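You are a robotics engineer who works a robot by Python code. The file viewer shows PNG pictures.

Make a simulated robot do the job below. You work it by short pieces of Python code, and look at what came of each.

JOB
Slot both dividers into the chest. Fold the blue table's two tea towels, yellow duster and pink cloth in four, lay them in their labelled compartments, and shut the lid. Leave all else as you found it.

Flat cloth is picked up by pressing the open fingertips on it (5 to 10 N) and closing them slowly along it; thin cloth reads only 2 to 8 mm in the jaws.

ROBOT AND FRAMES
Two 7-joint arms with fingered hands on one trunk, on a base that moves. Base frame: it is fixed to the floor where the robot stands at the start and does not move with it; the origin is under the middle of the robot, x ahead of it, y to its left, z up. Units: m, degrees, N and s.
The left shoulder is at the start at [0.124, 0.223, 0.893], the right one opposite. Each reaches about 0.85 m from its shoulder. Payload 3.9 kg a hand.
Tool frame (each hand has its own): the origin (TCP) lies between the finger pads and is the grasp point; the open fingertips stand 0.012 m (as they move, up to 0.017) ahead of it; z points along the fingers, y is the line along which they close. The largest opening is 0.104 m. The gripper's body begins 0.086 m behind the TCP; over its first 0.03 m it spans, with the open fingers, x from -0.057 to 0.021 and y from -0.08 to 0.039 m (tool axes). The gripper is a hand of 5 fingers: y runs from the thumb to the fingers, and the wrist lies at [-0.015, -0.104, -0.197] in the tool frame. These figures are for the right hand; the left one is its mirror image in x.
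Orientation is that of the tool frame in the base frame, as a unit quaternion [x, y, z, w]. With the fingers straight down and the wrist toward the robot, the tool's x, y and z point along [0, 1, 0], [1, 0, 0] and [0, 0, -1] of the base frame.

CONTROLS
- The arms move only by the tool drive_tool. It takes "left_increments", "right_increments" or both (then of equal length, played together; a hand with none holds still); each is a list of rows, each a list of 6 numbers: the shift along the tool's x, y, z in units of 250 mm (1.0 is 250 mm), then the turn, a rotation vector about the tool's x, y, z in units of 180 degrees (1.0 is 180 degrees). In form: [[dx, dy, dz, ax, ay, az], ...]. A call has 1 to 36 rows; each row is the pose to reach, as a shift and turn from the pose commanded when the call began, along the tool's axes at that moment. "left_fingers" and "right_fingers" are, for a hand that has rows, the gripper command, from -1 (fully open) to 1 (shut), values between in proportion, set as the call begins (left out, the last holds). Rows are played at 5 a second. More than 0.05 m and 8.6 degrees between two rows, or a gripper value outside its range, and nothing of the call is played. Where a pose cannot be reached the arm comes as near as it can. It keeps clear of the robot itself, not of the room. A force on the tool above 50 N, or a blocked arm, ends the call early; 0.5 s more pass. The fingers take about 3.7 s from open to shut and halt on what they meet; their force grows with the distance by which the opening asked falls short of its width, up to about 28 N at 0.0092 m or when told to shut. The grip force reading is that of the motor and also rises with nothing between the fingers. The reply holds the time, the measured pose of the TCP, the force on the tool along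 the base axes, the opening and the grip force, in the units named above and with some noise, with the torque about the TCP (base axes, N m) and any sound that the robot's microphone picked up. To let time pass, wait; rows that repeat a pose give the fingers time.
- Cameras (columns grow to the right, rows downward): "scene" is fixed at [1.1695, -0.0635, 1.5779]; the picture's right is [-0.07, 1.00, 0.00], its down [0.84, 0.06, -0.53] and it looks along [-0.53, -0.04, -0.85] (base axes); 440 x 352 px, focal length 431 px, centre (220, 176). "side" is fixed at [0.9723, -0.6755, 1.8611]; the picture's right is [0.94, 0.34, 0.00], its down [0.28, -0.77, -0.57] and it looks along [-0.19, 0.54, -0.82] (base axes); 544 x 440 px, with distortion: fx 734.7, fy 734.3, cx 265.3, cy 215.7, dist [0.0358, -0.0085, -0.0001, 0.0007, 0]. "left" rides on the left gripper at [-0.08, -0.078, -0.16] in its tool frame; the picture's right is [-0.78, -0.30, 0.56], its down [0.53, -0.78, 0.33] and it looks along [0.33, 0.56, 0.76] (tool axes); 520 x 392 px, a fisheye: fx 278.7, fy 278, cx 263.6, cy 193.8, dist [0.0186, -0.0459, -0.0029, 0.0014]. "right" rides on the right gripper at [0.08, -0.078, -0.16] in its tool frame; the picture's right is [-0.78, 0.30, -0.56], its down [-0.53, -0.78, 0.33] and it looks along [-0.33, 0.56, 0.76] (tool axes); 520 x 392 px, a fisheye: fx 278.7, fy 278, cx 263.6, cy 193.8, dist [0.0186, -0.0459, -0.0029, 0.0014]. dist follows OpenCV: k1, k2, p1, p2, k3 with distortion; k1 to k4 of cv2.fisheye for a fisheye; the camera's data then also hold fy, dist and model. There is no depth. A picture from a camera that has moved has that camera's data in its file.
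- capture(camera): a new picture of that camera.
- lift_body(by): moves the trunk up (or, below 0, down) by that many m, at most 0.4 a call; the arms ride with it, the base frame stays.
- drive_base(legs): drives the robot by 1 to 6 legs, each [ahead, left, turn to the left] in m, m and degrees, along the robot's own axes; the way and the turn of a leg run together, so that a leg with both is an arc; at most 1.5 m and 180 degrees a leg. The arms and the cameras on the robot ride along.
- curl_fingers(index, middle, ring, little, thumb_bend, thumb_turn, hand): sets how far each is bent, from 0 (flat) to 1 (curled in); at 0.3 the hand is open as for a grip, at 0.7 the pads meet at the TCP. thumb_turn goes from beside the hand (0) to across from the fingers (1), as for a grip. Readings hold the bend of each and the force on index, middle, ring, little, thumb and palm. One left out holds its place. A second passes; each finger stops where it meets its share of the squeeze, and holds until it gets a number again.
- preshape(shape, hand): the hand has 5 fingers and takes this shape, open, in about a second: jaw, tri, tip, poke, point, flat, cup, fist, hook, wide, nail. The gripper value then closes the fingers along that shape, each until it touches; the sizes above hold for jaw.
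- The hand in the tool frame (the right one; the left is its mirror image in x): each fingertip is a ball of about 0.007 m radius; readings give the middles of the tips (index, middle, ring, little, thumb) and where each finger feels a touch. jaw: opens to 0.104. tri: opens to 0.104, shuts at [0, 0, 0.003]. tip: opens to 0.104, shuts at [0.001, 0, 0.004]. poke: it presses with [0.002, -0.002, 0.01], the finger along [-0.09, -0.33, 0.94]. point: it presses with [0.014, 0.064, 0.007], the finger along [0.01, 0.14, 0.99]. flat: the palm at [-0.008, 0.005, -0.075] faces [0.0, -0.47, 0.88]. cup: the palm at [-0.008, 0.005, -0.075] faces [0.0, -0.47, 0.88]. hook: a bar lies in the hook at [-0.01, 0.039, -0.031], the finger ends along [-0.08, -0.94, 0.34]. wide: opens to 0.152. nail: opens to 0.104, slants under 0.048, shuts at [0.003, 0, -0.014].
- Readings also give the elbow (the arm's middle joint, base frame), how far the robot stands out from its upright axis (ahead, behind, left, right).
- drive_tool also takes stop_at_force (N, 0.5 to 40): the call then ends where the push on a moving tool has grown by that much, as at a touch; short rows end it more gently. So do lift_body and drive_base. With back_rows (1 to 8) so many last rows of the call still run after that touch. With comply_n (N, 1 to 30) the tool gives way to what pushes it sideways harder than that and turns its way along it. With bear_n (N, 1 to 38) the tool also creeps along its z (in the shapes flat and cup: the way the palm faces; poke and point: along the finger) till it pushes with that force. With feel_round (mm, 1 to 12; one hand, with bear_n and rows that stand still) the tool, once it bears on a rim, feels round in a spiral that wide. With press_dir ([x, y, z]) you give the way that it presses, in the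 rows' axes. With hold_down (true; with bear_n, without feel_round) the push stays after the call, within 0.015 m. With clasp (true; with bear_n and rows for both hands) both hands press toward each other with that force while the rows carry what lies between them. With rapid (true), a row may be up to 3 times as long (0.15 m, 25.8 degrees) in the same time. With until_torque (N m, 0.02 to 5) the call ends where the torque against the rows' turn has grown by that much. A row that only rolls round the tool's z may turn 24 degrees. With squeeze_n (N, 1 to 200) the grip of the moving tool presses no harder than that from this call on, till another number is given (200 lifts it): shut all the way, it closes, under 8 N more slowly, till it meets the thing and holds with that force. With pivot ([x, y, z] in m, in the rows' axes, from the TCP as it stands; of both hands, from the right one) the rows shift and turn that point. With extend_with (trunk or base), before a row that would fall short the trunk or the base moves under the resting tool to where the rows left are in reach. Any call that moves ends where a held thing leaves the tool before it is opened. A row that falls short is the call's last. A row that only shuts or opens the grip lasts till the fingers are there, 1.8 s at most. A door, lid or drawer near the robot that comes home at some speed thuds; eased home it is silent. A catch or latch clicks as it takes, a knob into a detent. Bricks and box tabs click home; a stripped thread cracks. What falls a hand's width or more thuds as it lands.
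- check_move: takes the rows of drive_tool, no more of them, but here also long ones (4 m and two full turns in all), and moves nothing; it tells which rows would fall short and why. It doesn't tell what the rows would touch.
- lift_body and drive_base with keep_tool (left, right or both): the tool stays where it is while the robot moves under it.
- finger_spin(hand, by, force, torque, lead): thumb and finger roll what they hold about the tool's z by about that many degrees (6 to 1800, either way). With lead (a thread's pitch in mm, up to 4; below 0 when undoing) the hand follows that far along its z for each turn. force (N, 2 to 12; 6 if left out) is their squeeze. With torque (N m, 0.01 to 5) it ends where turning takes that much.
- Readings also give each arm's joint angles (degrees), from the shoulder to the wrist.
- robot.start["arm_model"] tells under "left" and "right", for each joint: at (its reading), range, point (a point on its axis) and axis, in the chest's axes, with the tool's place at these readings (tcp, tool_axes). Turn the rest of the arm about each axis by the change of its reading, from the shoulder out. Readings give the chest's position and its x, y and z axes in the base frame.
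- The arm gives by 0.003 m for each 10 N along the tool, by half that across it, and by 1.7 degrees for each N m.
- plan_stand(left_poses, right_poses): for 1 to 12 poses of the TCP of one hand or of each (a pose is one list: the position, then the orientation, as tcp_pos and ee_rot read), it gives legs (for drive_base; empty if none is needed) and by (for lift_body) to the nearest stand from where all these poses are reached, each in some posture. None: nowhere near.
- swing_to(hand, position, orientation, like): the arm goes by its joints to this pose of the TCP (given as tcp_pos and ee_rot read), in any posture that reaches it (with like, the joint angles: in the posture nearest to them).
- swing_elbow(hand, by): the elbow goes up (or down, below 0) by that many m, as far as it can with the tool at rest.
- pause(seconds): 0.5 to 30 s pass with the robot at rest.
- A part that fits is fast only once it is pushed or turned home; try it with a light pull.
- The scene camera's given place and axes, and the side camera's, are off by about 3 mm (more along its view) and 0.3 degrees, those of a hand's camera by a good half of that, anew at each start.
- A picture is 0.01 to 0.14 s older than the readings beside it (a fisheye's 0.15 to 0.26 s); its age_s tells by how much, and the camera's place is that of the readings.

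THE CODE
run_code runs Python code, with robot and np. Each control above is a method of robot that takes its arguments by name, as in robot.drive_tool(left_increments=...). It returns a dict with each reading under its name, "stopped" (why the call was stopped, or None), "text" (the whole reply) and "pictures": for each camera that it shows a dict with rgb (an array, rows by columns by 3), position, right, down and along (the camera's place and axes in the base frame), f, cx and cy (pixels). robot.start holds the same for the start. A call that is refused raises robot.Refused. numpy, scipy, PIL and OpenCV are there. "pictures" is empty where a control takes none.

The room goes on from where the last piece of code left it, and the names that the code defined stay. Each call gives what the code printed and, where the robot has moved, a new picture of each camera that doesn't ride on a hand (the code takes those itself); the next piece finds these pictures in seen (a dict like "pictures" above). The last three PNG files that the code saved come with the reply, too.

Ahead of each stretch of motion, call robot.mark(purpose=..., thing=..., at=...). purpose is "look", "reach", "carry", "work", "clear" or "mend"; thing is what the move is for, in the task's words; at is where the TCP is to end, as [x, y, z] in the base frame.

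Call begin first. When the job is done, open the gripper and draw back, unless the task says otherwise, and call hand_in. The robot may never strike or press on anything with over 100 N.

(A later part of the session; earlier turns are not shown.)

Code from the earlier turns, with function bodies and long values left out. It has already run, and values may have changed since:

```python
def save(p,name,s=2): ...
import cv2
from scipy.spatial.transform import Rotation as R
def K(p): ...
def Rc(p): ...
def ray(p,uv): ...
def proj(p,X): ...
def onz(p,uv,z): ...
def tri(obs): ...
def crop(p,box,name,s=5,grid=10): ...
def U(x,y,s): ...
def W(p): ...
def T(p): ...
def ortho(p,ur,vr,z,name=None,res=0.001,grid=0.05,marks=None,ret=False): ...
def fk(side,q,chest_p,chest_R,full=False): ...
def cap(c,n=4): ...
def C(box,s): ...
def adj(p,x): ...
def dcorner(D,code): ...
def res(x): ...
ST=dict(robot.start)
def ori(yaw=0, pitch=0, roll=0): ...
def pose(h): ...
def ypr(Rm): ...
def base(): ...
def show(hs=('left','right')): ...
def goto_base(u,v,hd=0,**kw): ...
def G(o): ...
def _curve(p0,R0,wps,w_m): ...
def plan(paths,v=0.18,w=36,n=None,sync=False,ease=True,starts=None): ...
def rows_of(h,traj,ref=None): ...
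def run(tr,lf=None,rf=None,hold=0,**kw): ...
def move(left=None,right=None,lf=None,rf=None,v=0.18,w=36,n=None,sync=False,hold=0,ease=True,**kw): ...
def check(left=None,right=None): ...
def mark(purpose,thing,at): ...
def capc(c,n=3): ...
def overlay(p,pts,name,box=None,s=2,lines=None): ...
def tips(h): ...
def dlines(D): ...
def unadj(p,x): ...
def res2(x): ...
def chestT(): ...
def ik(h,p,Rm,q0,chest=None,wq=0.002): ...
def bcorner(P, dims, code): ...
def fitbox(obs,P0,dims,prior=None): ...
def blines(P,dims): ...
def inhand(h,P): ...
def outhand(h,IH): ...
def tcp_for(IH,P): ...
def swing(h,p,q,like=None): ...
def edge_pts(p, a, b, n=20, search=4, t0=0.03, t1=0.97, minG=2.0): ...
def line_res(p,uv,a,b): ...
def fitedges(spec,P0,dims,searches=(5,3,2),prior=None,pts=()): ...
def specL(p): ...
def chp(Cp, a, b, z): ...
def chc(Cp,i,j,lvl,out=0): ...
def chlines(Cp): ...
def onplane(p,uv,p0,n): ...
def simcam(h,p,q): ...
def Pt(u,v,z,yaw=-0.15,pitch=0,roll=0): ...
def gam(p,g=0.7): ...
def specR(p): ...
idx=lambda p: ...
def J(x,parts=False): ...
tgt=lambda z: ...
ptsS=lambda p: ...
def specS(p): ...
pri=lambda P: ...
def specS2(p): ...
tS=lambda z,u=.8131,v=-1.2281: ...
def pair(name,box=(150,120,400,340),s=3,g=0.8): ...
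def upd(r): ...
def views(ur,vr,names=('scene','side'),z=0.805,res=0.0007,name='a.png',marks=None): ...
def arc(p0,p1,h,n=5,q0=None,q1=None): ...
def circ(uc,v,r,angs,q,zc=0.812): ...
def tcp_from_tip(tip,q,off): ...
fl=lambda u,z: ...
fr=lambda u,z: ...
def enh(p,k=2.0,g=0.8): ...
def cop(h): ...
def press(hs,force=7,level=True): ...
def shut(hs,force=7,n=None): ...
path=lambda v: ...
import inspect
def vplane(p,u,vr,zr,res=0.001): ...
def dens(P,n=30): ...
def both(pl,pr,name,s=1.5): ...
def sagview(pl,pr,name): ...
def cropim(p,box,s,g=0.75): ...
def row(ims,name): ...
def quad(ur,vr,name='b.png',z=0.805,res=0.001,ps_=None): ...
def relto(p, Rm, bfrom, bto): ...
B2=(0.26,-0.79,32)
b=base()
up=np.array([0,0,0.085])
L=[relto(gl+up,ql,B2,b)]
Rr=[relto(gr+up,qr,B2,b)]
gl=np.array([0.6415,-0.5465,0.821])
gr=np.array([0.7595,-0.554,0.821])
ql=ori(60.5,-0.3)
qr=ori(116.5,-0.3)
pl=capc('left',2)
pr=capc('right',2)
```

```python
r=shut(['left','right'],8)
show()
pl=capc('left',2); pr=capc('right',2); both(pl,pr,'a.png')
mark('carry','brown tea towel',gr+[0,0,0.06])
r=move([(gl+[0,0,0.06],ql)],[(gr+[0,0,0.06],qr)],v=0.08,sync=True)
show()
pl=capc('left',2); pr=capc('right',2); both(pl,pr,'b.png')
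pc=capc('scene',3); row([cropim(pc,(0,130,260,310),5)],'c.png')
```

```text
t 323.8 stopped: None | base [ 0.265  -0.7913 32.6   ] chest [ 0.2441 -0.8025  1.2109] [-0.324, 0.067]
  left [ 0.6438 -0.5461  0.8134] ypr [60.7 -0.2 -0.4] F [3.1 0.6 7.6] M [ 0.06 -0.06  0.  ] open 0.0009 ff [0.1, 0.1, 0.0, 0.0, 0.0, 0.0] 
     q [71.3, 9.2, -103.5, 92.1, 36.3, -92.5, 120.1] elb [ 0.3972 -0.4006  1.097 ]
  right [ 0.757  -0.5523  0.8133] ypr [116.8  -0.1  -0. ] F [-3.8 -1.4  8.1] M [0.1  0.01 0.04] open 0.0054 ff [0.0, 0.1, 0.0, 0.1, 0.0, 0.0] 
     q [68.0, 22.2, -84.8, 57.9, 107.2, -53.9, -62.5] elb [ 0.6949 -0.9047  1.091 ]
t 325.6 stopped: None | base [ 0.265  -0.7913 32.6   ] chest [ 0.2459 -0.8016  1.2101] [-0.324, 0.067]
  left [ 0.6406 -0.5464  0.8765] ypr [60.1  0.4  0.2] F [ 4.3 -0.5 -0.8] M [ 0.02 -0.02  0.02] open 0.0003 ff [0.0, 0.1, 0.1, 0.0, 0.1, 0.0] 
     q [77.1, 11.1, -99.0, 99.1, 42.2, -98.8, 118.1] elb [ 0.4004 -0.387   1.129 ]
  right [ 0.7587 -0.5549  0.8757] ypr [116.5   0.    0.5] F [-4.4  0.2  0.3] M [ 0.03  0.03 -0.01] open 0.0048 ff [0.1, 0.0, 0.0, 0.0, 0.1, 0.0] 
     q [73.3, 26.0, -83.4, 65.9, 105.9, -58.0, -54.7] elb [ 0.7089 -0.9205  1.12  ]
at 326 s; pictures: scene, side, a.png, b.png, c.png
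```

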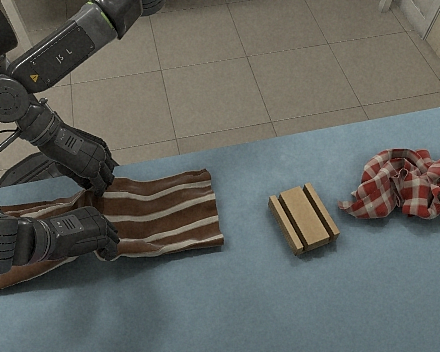

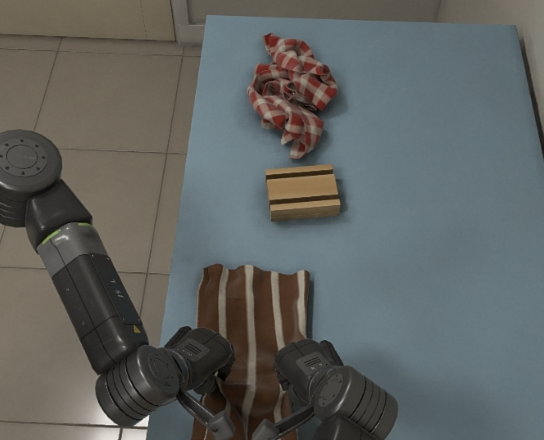

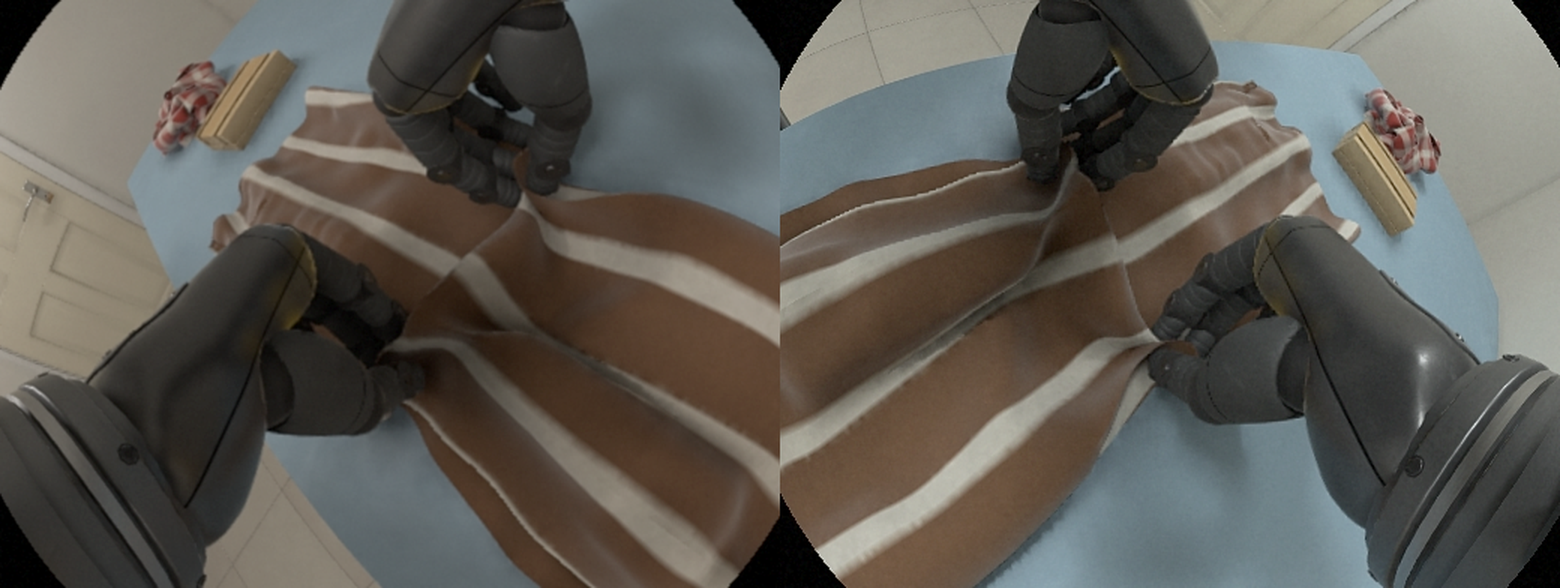

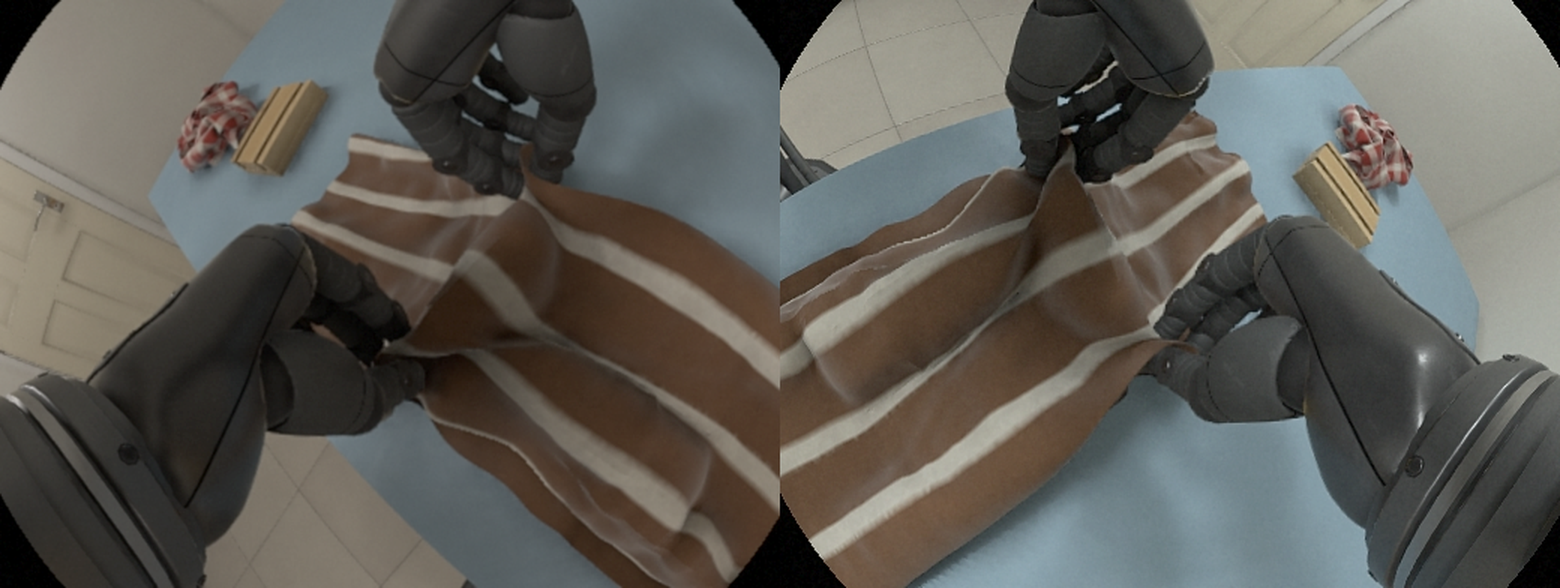

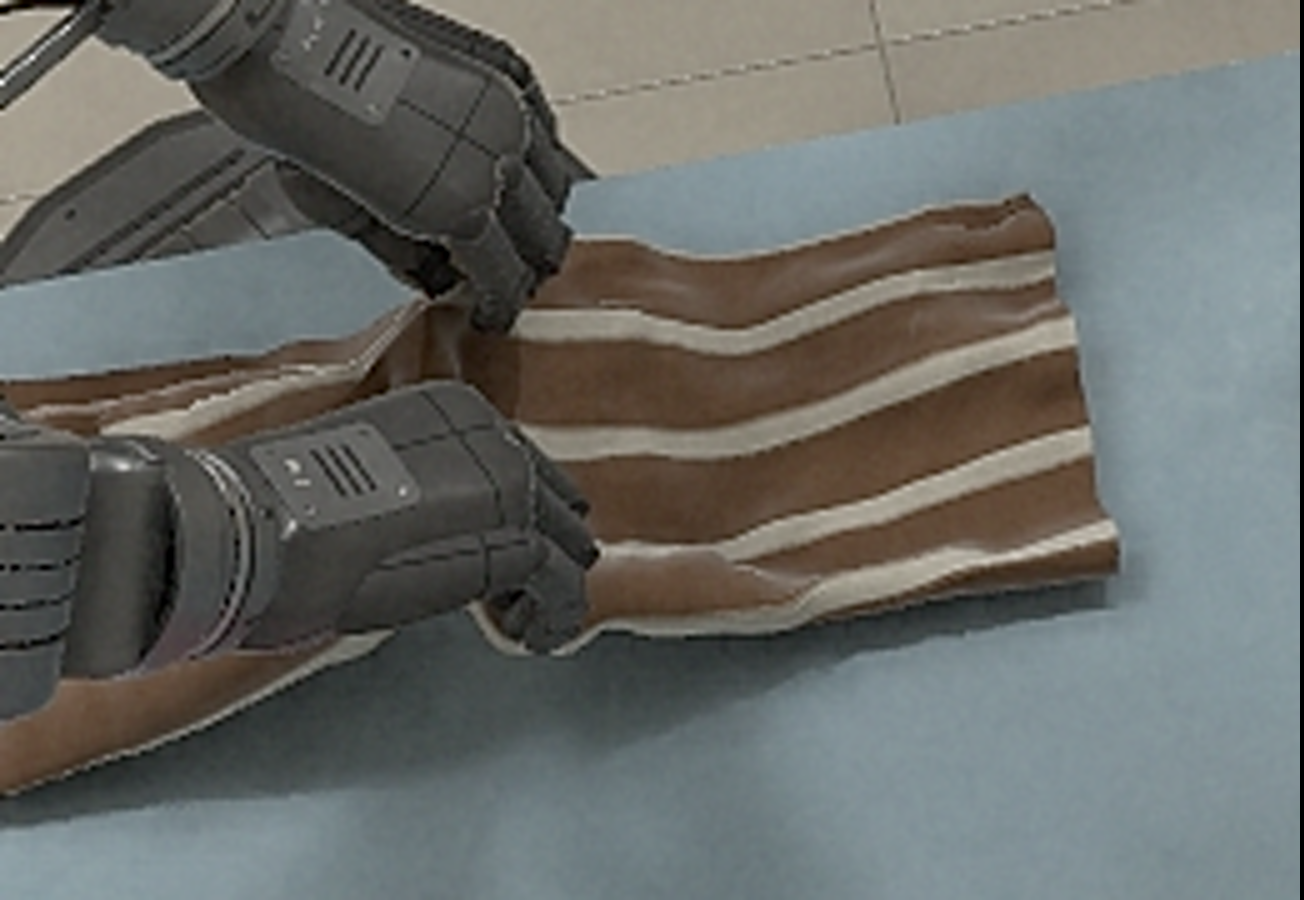

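```python
def duo(c,psi,beta=0,s=0.113,toe=28):
    A=R.from_euler('z',psi,degrees=True).as_matrix()@R.from_euler('y',beta,degrees=True).as_matrix()
    c=np.array(c,float); l=A@[0,1,0]
    return (c+l*s/2,A@ori(-toe)),(c-l*s/2,A@ori(toe))
def duopath(wps,**k):
    P=[duo(*w,**k) for w in wps]; return [p[0] for p in P],[p[1] for p in P]
print(ypr(duo((0,0,0),0,-25,toe=0)[0][1]))
b=base(); a=np.radians(b[2]); cf=np.array([b[0]+0.44*np.cos(a),b[1]+0.44*np.sin(a),1.19])
wps=[((0.70,-0.5505,0.96),87,-2),((0.695,-0.5505,1.06),80,-10),((0.67,-0.552,1.14),58,-20),(cf,b[2],-25)]
print(cf)
L,Rr=duopath(wps)
B3=(0.27,-1.0,0)
L2,R2=duopath([((0.69,-1.0,1.09),0,-15),((0.82,-1.0,1.0),0,0),((0.945,-1.0,0.85),0,15)])
L2=[relto(*x,B3,b) for x in L2]; R2=[relto(*x,B3,b) for x in R2]
check(L+L2,Rr+R2)
```

```text
[  0. -25.   0.]
[ 0.6357 -0.5542  1.19  ]
left hand would fall short: row 7 (row 7: the arm is stretched; short by 0.018 m and 1.0 degrees; the last pose is in reach with the trunk moved by -0.05 m; with extend_with the robot looks for a place from which the rows are in reach)
right hand would fall short: row 7 (row 7: the arm is stretched; short by 0.02 m and 2.0 degrees; the last pose is in reach with the trunk moved by -0.2 m; with extend_with the robot looks for a place from which the rows are in reach)
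left fingertips at the last pose, as now bent (base frame): [[0.892, -0.129, 0.843], [0.881, -0.116, 0.843], [0.872, -0.102, 0.846], [0.87, -0.085, 0.855], [0.877, -0.129, 0.848]]
right fingertips at the last pose, as now bent (base frame): [[0.965, -0.185, 0.845], [0.982, -0.193, 0.844], [0.997, -0.198, 0.846], [1.013, -0.197, 0.856], [0.967, -0.2, 0.851]]
at 326 s; pictures: scene, side
```

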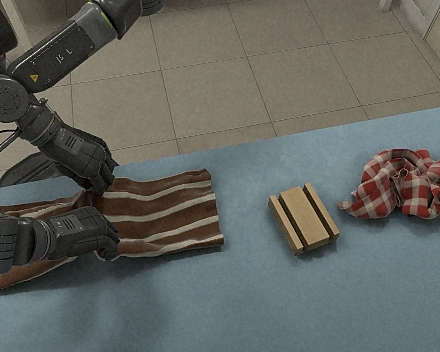

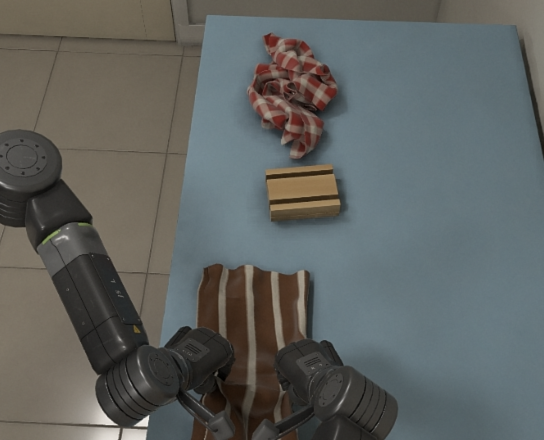

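```python
cf=np.array([b[0]+0.42*np.cos(a),b[1]+0.42*np.sin(a),1.195])
wps=[((0.70,-0.5505,0.96),87,-2),((0.695,-0.5505,1.06),81,-10),((0.665,-0.555,1.145),58,-20),(cf,b[2],-27)]
L,Rr=duopath(wps)
r=check(L,Rr)
if 'every row' in r['text']:
    mark('carry','brown tea towel',Rr[-1][0])
    r=move(L,Rr,v=0.13,w=30,sync=True,hold=2); show()
    pl=capc('left',2); pr=capc('right',2); both(pl,pr,'b.png')
    pc=capc('scene',3); ps=capc('side',3); row([cropim(pc,(0,0,260,260),3),cropim(ps,(100,200,340,440),3)],'c.png')
```

```text
every row is in reach
left fingertips at the last pose, as now bent (base frame): [[0.729, -0.322, 1.196], [0.718, -0.31, 1.197], [0.707, -0.298, 1.203], [0.699, -0.288, 1.217], [0.713, -0.323, 1.193]]
right fingertips at the last pose, as now bent (base frame): [[0.798, -0.379, 1.196], [0.814, -0.387, 1.198], [0.827, -0.395, 1.204], [0.837, -0.401, 1.219], [0.799, -0.395, 1.193]]
t 329.8 stopped: None | base [ 0.265  -0.7913 32.6   ] chest [ 0.2444 -0.8017  1.2099] [-0.324, 0.067]
  left [ 0.5875 -0.5176  1.1945] ypr [  1.8 -23.6  13.5] F [ 0.3 -0.5 -0.2] M [-0.04  0.02 -0.02] open 0.0003 ff [0.0, 0.0, 0.0, 0.0, 0.0, 0.0] 
     q [119.5, 40.5, -91.1, 133.5, 56.2, -74.8, 70.2] elb [ 0.2464 -0.3022  1.335 ]
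  right [ 0.6489 -0.6132  1.1948] ypr [ 63.  -24.1 -13.7] F [-1.2 -0.5 -0.4] M [ 0.13 -0.07  0.04] open 0.0048 ff [0.1, 0.0, 0.1, 0.1, 0.1, 0.0] 
     q [109.1, 40.4, -80.4, 133.9, 53.7, -81.4, 65.3] elb [ 0.7122 -1.002   1.295 ]
at 331 s; pictures: scene, side, b.png, c.png
```

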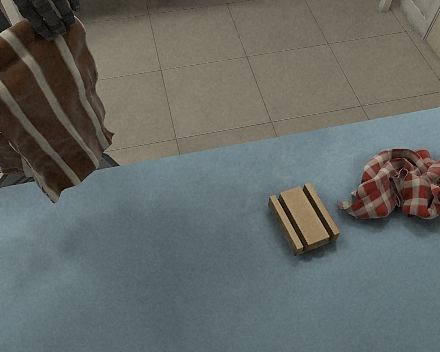

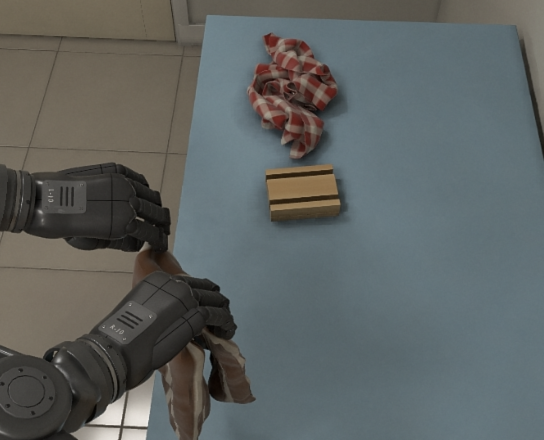

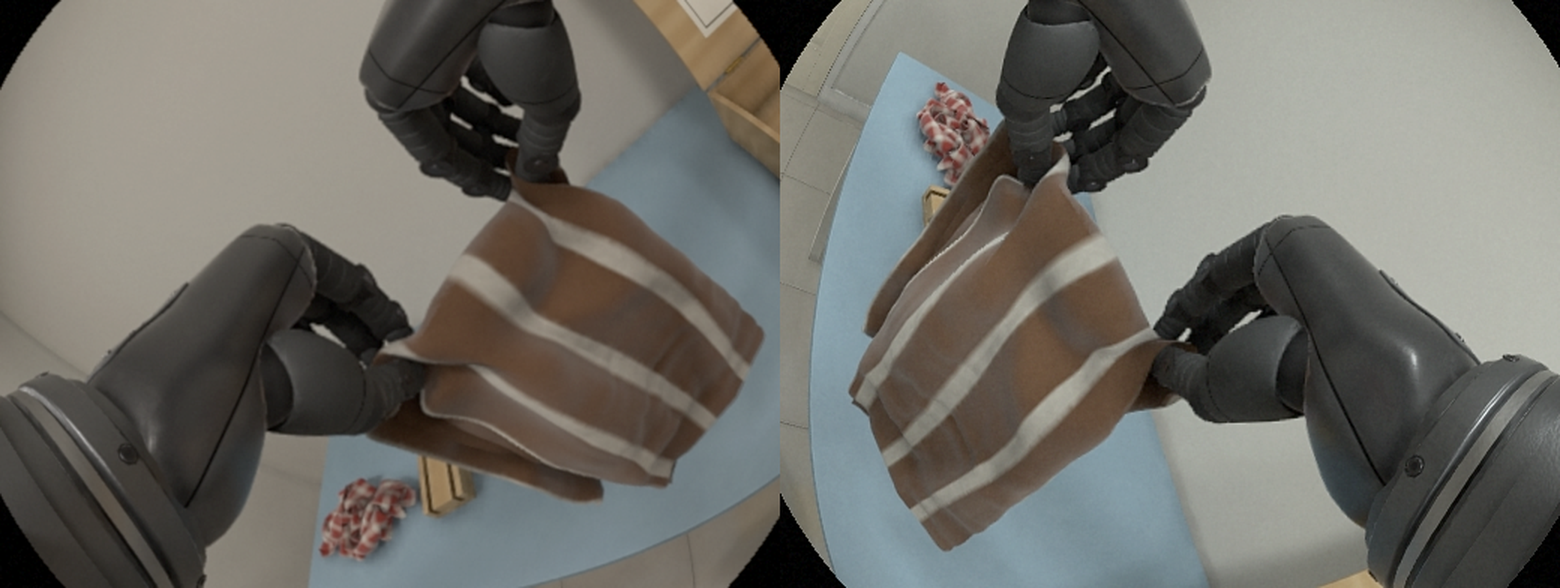

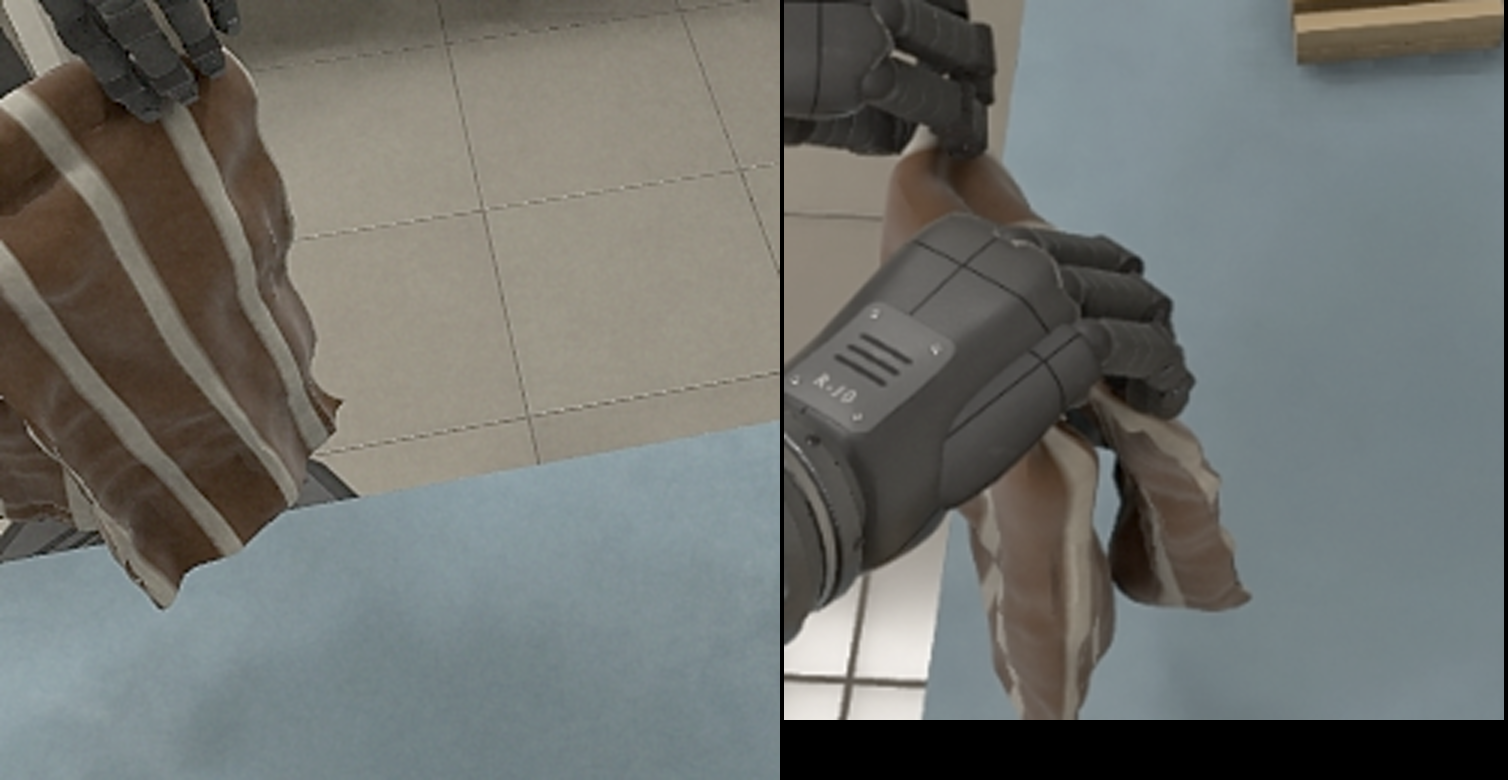

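```python
pl=capc('left',3); pr=capc('right',3)
row([cropim(pl,(220,100,520,360),3),cropim(pr,(20,50,300,380),3)],'a.png')
A=R.from_euler('z',-32.6,degrees=True).as_matrix()
for nm,a_,b_ in [('inner near left',(600,500),(868-780,335)),('outer near left',(668,487),(850-780,398)),('near right',(763,330),(947-780,550)),('inner top',(368,435),(1000-780,122))]:
    X,e=tri([(pl,U(*a_,1.5)),(pr,U(*b_,1.5))]); print(nm,T(X),'rel',A@(T(X)-cf),e)
X,e=tri([(pc,C((0,0),3)(167,607)),(ps,C((100,200),3)(1248-784,598))]); print('far right',T(X),A@(T(X)-cf),e)
```

```text
inner near left [ 0.5963 -0.4694  0.9108] rel [ 0.0325  0.0927 -0.2842] [array([-0.4, -0.4]), array([-0.6,  0.2])]
outer near left [ 0.5733 -0.5435  0.926 ] rel [-0.0269  0.0426 -0.269 ] [array([-0.5, -0.5]), array([-0.6,  0.3])]
near right [ 0.6291 -0.677   0.9711] rel [-0.0517 -0.0999 -0.2239] [array([-0.5, -0.4]), array([-0.6,  0.3])]
inner top [ 0.5711 -0.4823  1.1875] rel [ 0.0043  0.0954 -0.0075] [array([0.5, 0.4]), array([ 0.5, -0.3])]
far right [ 0.7027 -0.5887  0.9514] [ 0.0578 -0.0651 -0.2436] [array([-0.4,  0.6]), array([-0.6, -0.7])]
at 331 s; pictures: a.png
```

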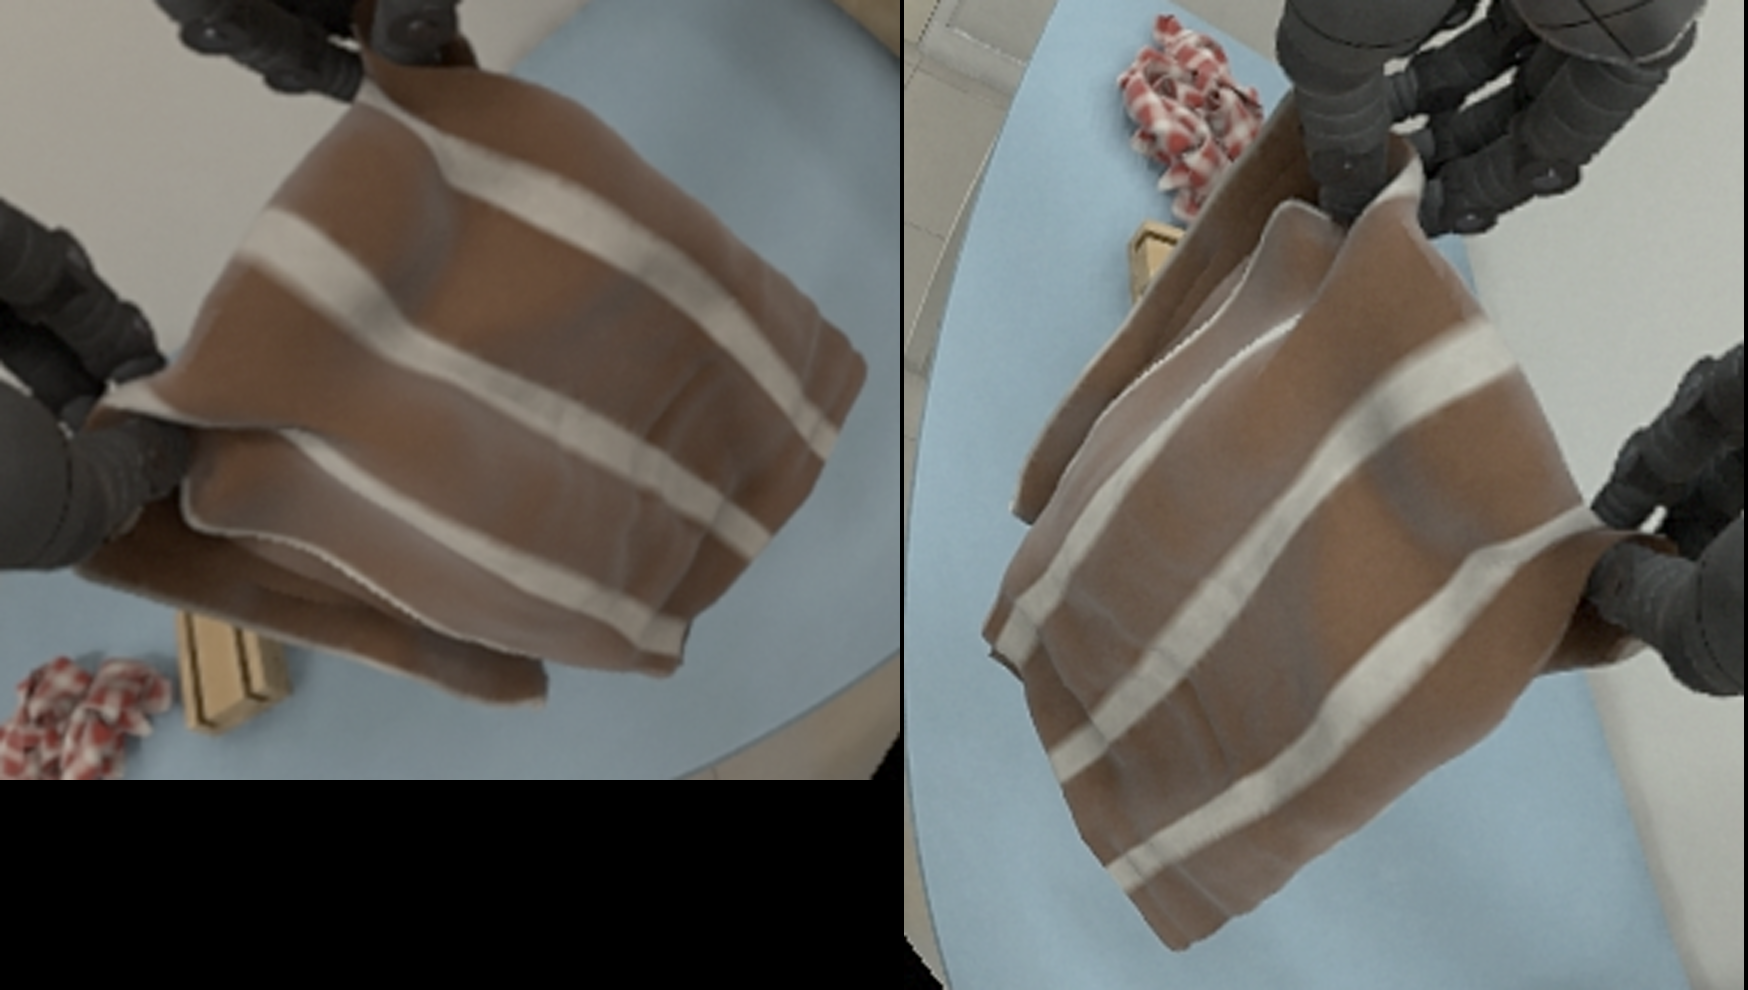

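```python
mark('carry','brown tea towel',(0.555,-1.056,1.195))
r=goto_base(0.135,-1.0,0); show()
pl=capc('left',3); pr=capc('right',3); both(pl,pr,'a.png')
```

```text
t 333.9 stopped: None | base [ 0.1279 -1.0002 -0.3   ] chest [ 0.1048 -0.9973  1.2099] [-0.324, 0.067]
  left [ 0.5471 -0.9444  1.1956] ypr [-30.9 -23.6  13.5] F [-0.2 -0.8  0. ] M [-0.01  0.03 -0.01] open 0.0003 ff [0.0, 0.1, 0.0, 0.0, 0.1, 0.0] 
     q [119.6, 40.4, -91.0, 133.5, 56.3, -74.9, 70.2] elb [ 0.3786 -0.5779  1.335 ]
  right [ 0.5467 -1.0582  1.1953] ypr [ 30.4 -24.2 -13.7] F [-1.5  0.6 -0.3] M [ 0.05 -0.16 -0.01] open 0.0048 ff [0.0, 0.0, 0.0, 0.0, 0.0, 0.1] 
     q [109.2, 40.4, -80.4, 133.9, 53.7, -81.4, 65.2] elb [ 0.3902 -1.4191  1.295 ]
at 337 s; pictures: scene, side, a.png
```

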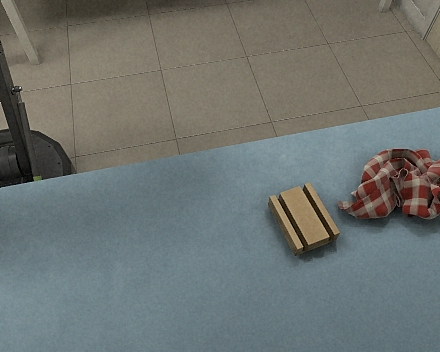

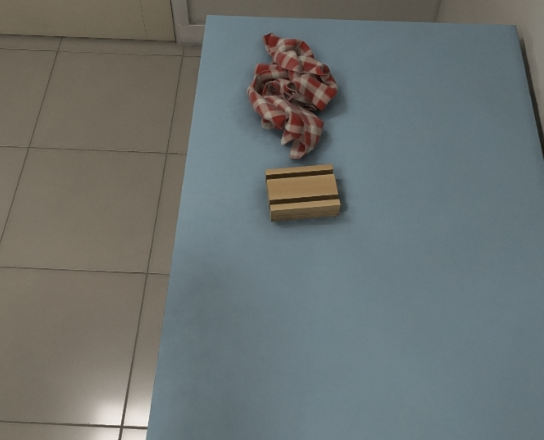

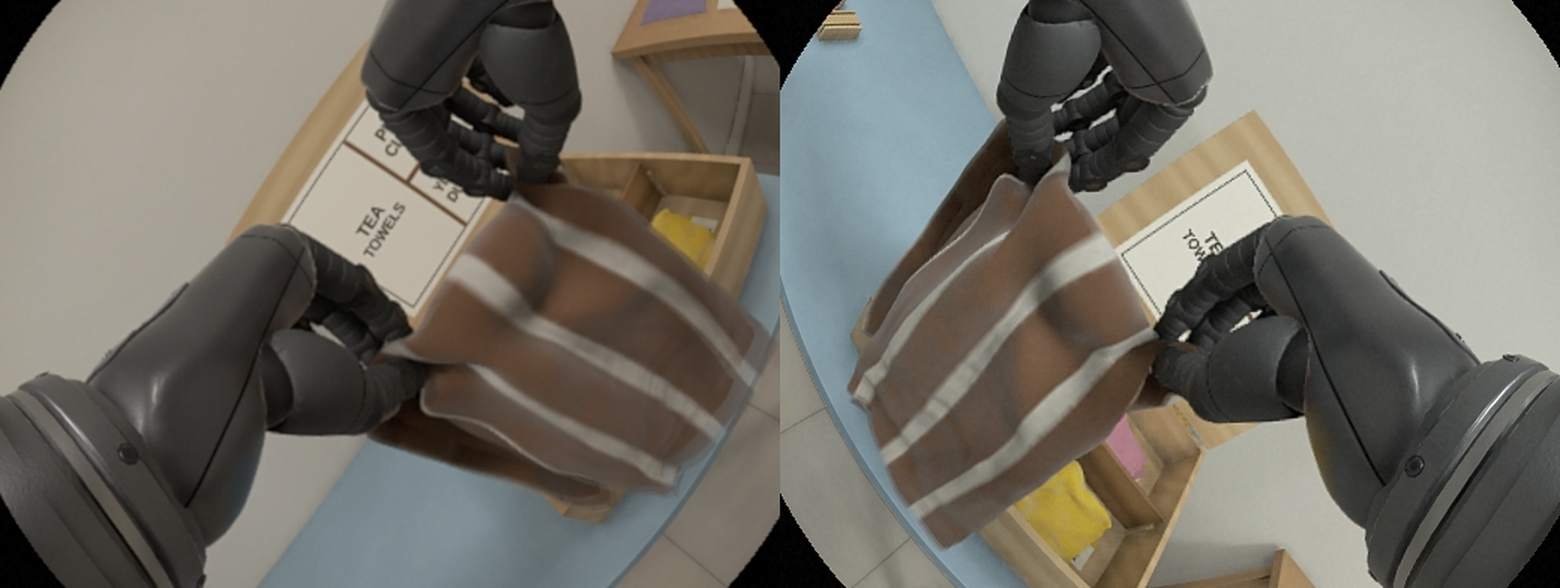

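```python
L,Rr=duopath([((0.538,-1.0,1.08),0,-8)])
mark('carry','brown tea towel',(0.73,-1.056,1.08))
r=move(L,Rr,v=0.15,sync=True); show()
r=goto_base(0.32,-1.0,0); show()
pl=capc('left',3); pr=capc('right',3); both(pl,pr,'a.png')
```

```text
t 338.7 stopped: None | base [ 0.1278 -1.0001 -0.3   ] chest [ 0.1059 -0.9964  1.2102] [-0.324, 0.067]
  left [ 0.5392 -0.9424  1.0794] ypr [-28.2  -7.1   4. ] F [ 0.2 -0.4  0.1] M [-0.    0.06  0.  ] open 0.0003 ff [0.1, 0.0, 0.0, 0.0, 0.1, 0.1] 
     q [108.4, 40.1, -97.1, 129.9, 60.2, -69.1, 69.6] elb [ 0.4001 -0.5793  1.286 ]
  right [ 0.5391 -1.0553  1.0797] ypr [28.3 -7.1 -3.7] F [-0.4  0.4  0. ] M [ 0.01 -0.04  0.  ] open 0.0048 ff [0.0, 0.1, 0.1, 0.1, 0.1, 0.1] 
     q [97.5, 40.5, -85.3, 129.6, 58.6, -75.7, 63.8] elb [ 0.4015 -1.4194  1.241 ]
t 341.2 stopped: None | base [ 0.3186 -0.9972 -0.1   ] chest [ 0.2998 -0.9966  1.2101] [-0.324, 0.067]
  left [ 0.7329 -0.9409  1.0789] ypr [-28.  -7.   4.] F [ 0.3 -0.1  0.2] M [-0.03  0.07 -0.03] open 0.0003 ff [0.1, 0.1, 0.0, 0.0, 0.1, 0.1] 
     q [108.4, 40.1, -97.0, 129.8, 60.2, -69.1, 69.6] elb [ 0.5905 -0.579   1.286 ]
  right [ 0.7333 -1.0536  1.0792] ypr [28.5 -7.1 -3.7] F [-0.5  0.1 -0.2] M [ 0.05 -0.06  0.02] open 0.0048 ff [0.1, 0.1, 0.0, 0.0, 0.1, 0.0] 
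     q [97.5, 40.5, -85.3, 129.5, 58.6, -75.7, 63.8] elb [ 0.5964 -1.4183  1.241 ]
at 341 s; pictures: scene, side, a.png
```

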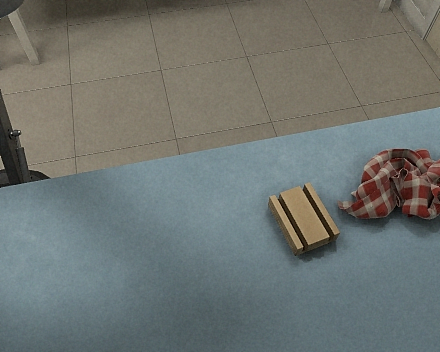

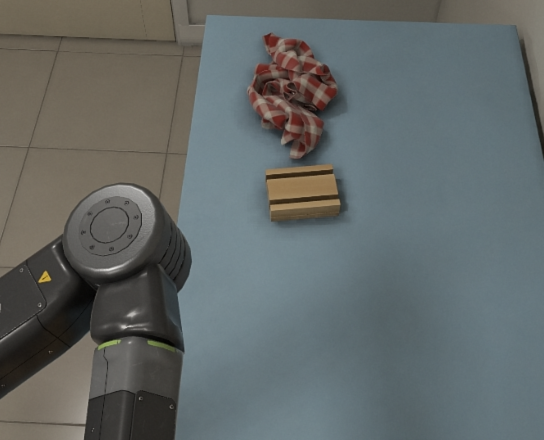

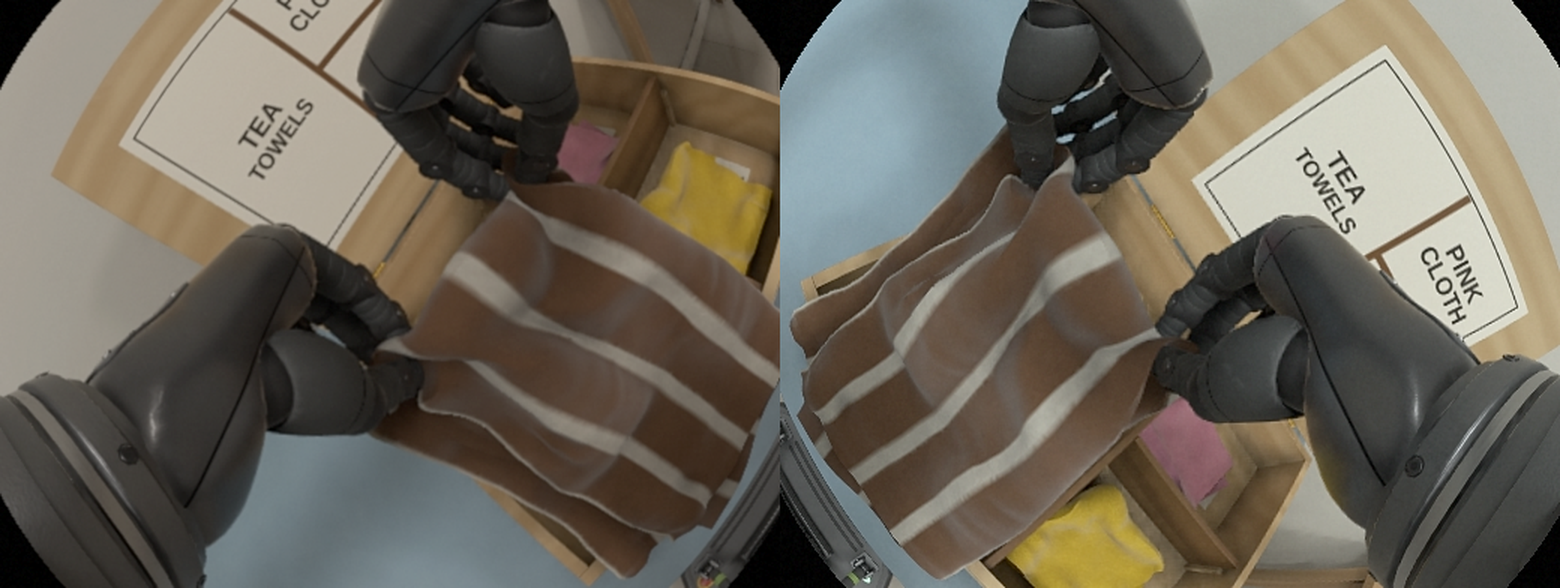

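```python
def pview(p,o,ey,res=0.0006,L=0.32,vr=(-1.16,-0.84)):
    # plane through o (table frame), spanned by v and ey
    ss=np.arange(0.03,-L,-res); vs=np.arange(vr[1],vr[0],-res)
    SS,VV=np.meshgrid(ss,vs,indexing='ij'); ey=np.array(ey)/np.linalg.norm(ey)
    X=np.stack([o[0]+SS*ey[0],VV,o[2]+SS*ey[2]],-1)
    uv=proj(p,W(X)).astype(np.float32)
    im=cv2.remap(np.asarray(gam(p,.8)['rgb']).astype(np.uint8),uv[...,0],uv[...,1],cv2.INTER_CUBIC)
    for s in np.arange(0,-L,-.05):
        y=int((0.03-s)/res); cv2.line(im,(0,y),(12,y),(255,255,0),1); cv2.putText(im,'%.2f'%s,(14,y+4),0,0.4,(255,255,0),1)
    for v in np.arange(np.ceil(vr[0]/.05)*.05,vr[1],.05):
        x=int((vr[1]-v)/res); cv2.line(im,(x,0),(x,im.shape[0]),(200,200,0),1); cv2.putText(im,'%.2f'%v,(x-16,24),0,0.36,(255,255,0),1)
    return im
row([pview(p,(0.733,0,1.079),(0.733-0.61,0,1.079-0.912)) for p in (pl,pr)],'a.png')
for nm,a_,b_ in [('far left',(632,575),(792-780,325)),('near left',(703,520),(805-780,400))]:
    X,e=tri([(pl,U(*a_,1.5)),(pr,U(*b_,1.5))]); print(nm,T(X),e)
print(T(onz(pr,U(943-780,577,1.5),0.905)))
```

```text
far left [ 0.5942 -0.8895  0.8855] [array([-0.3, -0.3]), array([-0.3,  0.1])]
near left [ 0.5813 -0.957   0.9344] [array([-0.6, -0.6]), array([-0.8,  0.3])]
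[ 0.5927 -1.1067  0.905 ]
at 341 s; pictures: a.png
```

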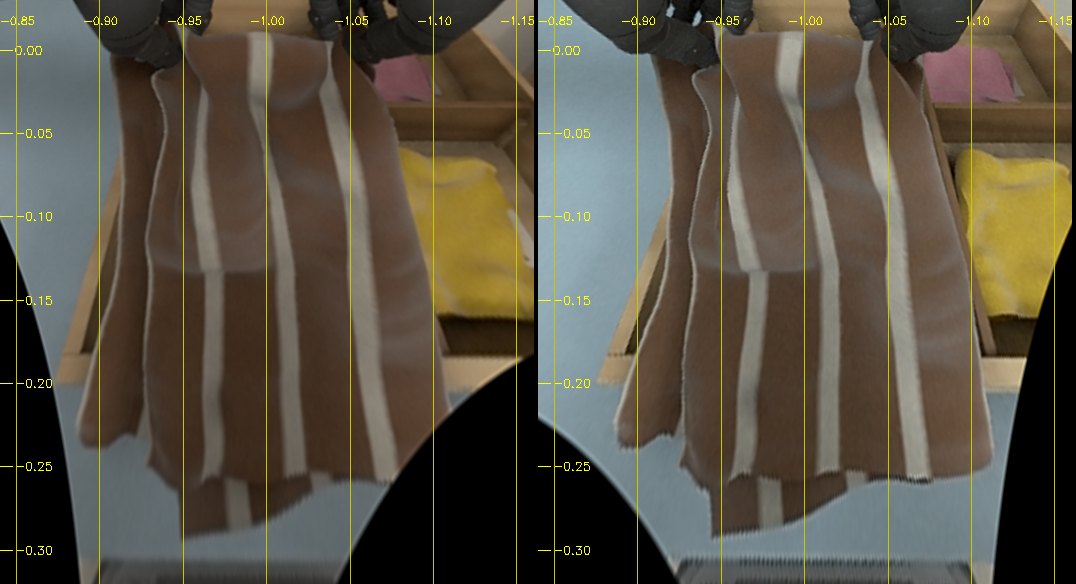

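```python
vc=-0.997
wps=[((0.79,vc,1.012),0,-2),((0.835,vc,0.95),0,4),((0.875,vc,0.905),0,9),((0.905,vc,0.885),0,12)]
L,Rr=duopath(wps)
r=check(L,Rr)
if 'every row' in r['text']:
    mark('carry','brown tea towel',Rr[-1][0])
    r=move(L,Rr,v=0.10,sync=True); show(); print(tips('right'))
    pl=capc('left',3); pr=capc('right',3); both(pl,pr,'a.png')
```

```text
every row is in reach
left fingertips at the last pose, as now bent (base frame): [[1.152, -0.644, 0.88], [1.15, -0.627, 0.878], [1.15, -0.61, 0.882], [1.157, -0.595, 0.892], [1.138, -0.637, 0.884]]
right fingertips at the last pose, as now bent (base frame): [[1.179, -0.728, 0.879], [1.189, -0.743, 0.878], [1.199, -0.756, 0.881], [1.213, -0.764, 0.891], [1.173, -0.741, 0.884]]
t 344.8 stopped: None | base [ 0.3186 -0.9972 -0.1   ] chest [ 0.3005 -0.9965  1.2099] [-0.324, 0.067]
  left [ 0.9038 -0.9412  0.8856] ypr [-28.7  10.6  -5.8] F [-0.1  0.   0.2] M [-0.03 -0.02  0.01] open 0.0 ff [0.1, 0.1, 0.1, 0.1, 0.1, 0.0] 
     q [85.2, 21.2, -101.4, 68.7, 84.0, -49.0, 24.6] elb [ 0.6483 -0.674   1.174 ]
  right [ 0.9041 -1.0529  0.8857] ypr [28.7 10.5  5.9] F [0.2 0.3 0.3] M [-0.02  0.03  0.02] open 0.0048 ff [0.0, 0.0, 0.0, 0.0, 0.0, 0.1] 
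     q [79.8, 21.5, -91.6, 68.3, 77.6, -54.0, 23.0] elb [ 0.6424 -1.3226  1.149 ]
[[ 0.9151 -1.0406  0.8791]
 [ 0.9182 -1.0582  0.8781]
 [ 0.9254 -1.0722  0.8812]
 [ 0.9359 -1.0842  0.891 ]
 [ 0.9048 -1.0511  0.8845]]
at 345 s; pictures: scene, side, a.png
```

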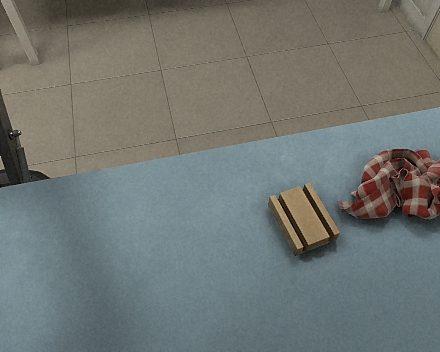

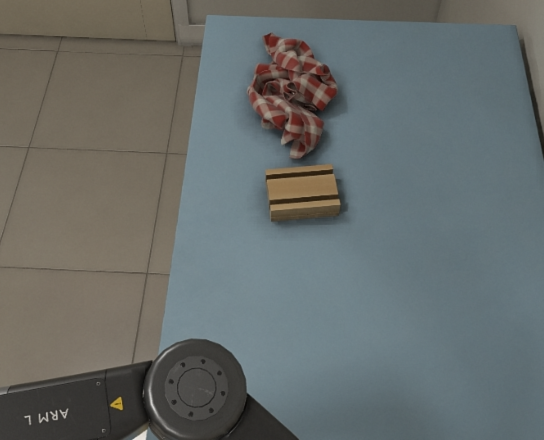

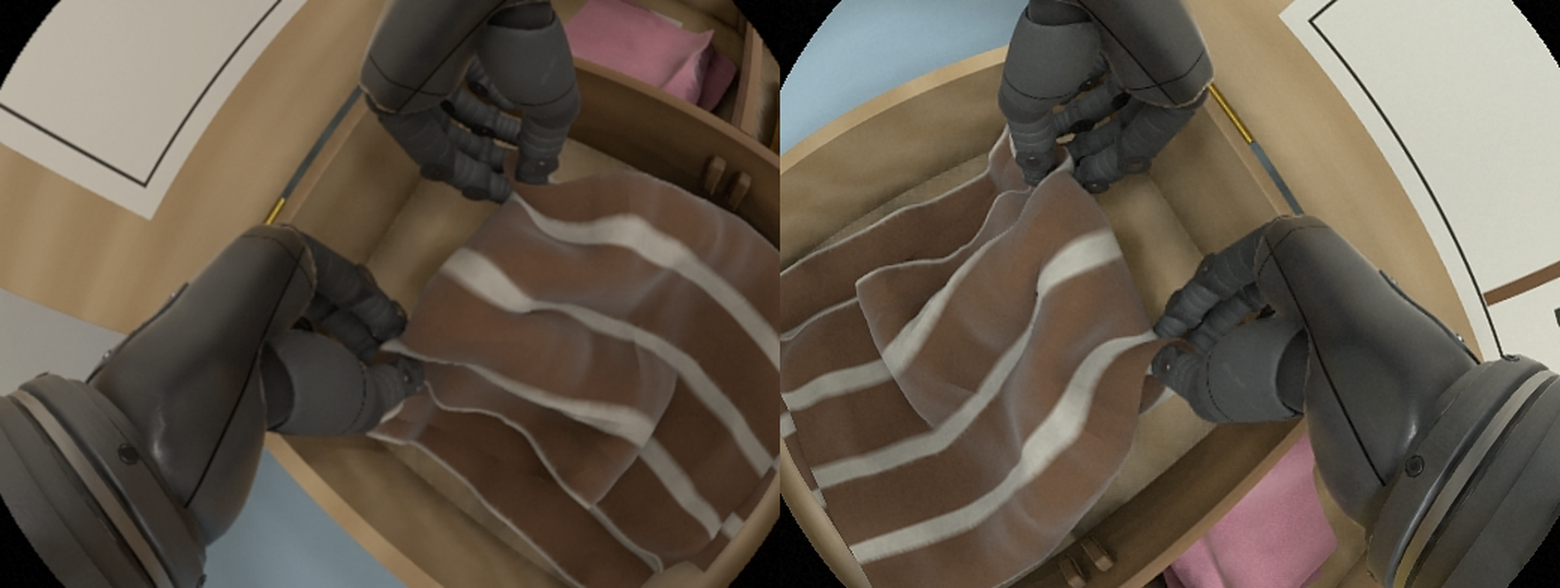

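```python
L,Rr=duopath([((0.917,vc,0.868),0,12),((0.924,vc,0.846),0,12)])
mark('carry','brown tea towel',Rr[-1][0])
r=move(L,Rr,v=0.05,sync=True,stop_at_force=6); show()
if ST['stopped'] is None:
    mark('clear','brown tea towel',(0.88,-1.07,0.99))
    L,Rr=duopath([((0.923,vc,0.848),0,12)])
    r=move(L,Rr,n=5,lf=G(0.026),rf=G(0.026)); show()
    L,Rr=duopath([((0.922,vc,0.88),0,10),((0.905,vc,0.94),0,5),((0.87,vc,0.99),0,0)],s=0.12)
    r=move(L,Rr,v=0.12,sync=True); show()
pl=capc('left',3); pr=capc('right',3); both(pl,pr,'a.png')
row([ortho(gam(p,.7),(0.58,1.04),(-1.17,-0.83),0.83,None,res=0.0006) for p in (pl,pr)],'b.png')
```

```text
t 347.2 stopped: None | base [ 0.3186 -0.9972 -0.1   ] chest [ 0.3004 -0.9966  1.2099] [-0.324, 0.067]
  left [ 0.925  -0.9399  0.8458] ypr [-28.6  10.5  -5.7] F [ 0.1 -0.9  0.2] M [-0.02 -0.04  0.01] open 0.0 ff [0.0, 0.1, 0.1, 0.0, 0.0, 0.0] 
     q [80.0, 16.7, -99.7, 57.3, 85.8, -46.4, 16.7] elb [ 0.6511 -0.6989  1.145 ]
  right [ 0.9242 -1.0535  0.8461] ypr [28.7 10.7  5.6] F [0.4 1.4 1.6] M [-0.04  0.07  0.02] open 0.0048 ff [0.0, 0.0, 0.0, 0.1, 0.0, 0.0] 
     q [75.8, 16.6, -90.6, 57.0, 78.7, -51.0, 15.7] elb [ 0.6445 -1.295   1.126 ]
t 349.1 stopped: None | base [ 0.3186 -0.9972 -0.1   ] chest [ 0.3005 -0.9965  1.2099] [-0.324, 0.067]
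  left [ 0.9223 -0.9402  0.8475] ypr [-28.1  10.6  -5.7] F [-0.3  0.4  0.2] M [-0.04 -0.05  0.01] open 0.0267 ff [0.0, 0.1, 0.0, 0.1, 0.0, 0.0] 
     q [80.3, 17.2, -100.1, 58.7, 85.0, -46.6, 18.5] elb [ 0.6507 -0.6967  1.147 ]
  right [ 0.9228 -1.0539  0.8477] ypr [28.1 10.8  5.6] F [0.3 0.1 0.4] M [-0.05  0.06  0.02] open 0.0264 ff [0.0, 0.0, 0.0, 0.0, 0.0, 0.1] 
     q [76.0, 17.0, -90.8, 57.9, 78.1, -51.3, 17.0] elb [ 0.6449 -1.2972  1.127 ]
t 351.4 stopped: None | base [ 0.3186 -0.9972 -0.1   ] chest [ 0.2995 -0.9965  1.2114] [-0.324, 0.067]
  left [ 0.8701 -0.9372  0.9908] ypr [-27.9  -0.1  -0.2] F [-0.1  0.1  0.3] M [ 0.01 -0.    0.  ] open 0.0267 ff [0.1, 0.0, 0.0, 0.1, 0.0, 0.1] 
     q [96.5, 31.8, -101.6, 94.7, 68.5, -51.7, 45.2] elb [ 0.6254 -0.6189  1.235 ]
  right [ 0.8699 -1.0575  0.9903] ypr [28.1 -0.4 -0.2] F [-0.2 -0.3 -0.1] M [ 0.03 -0.02  0.02] open 0.0264 ff [0.1, 0.0, 0.1, 0.0, 0.0, 0.1] 
     q [88.0, 32.4, -90.0, 94.9, 63.4, -58.6, 41.3] elb [ 0.6229 -1.3794  1.197 ]
at 351 s; pictures: scene, side, a.png, b.png
```

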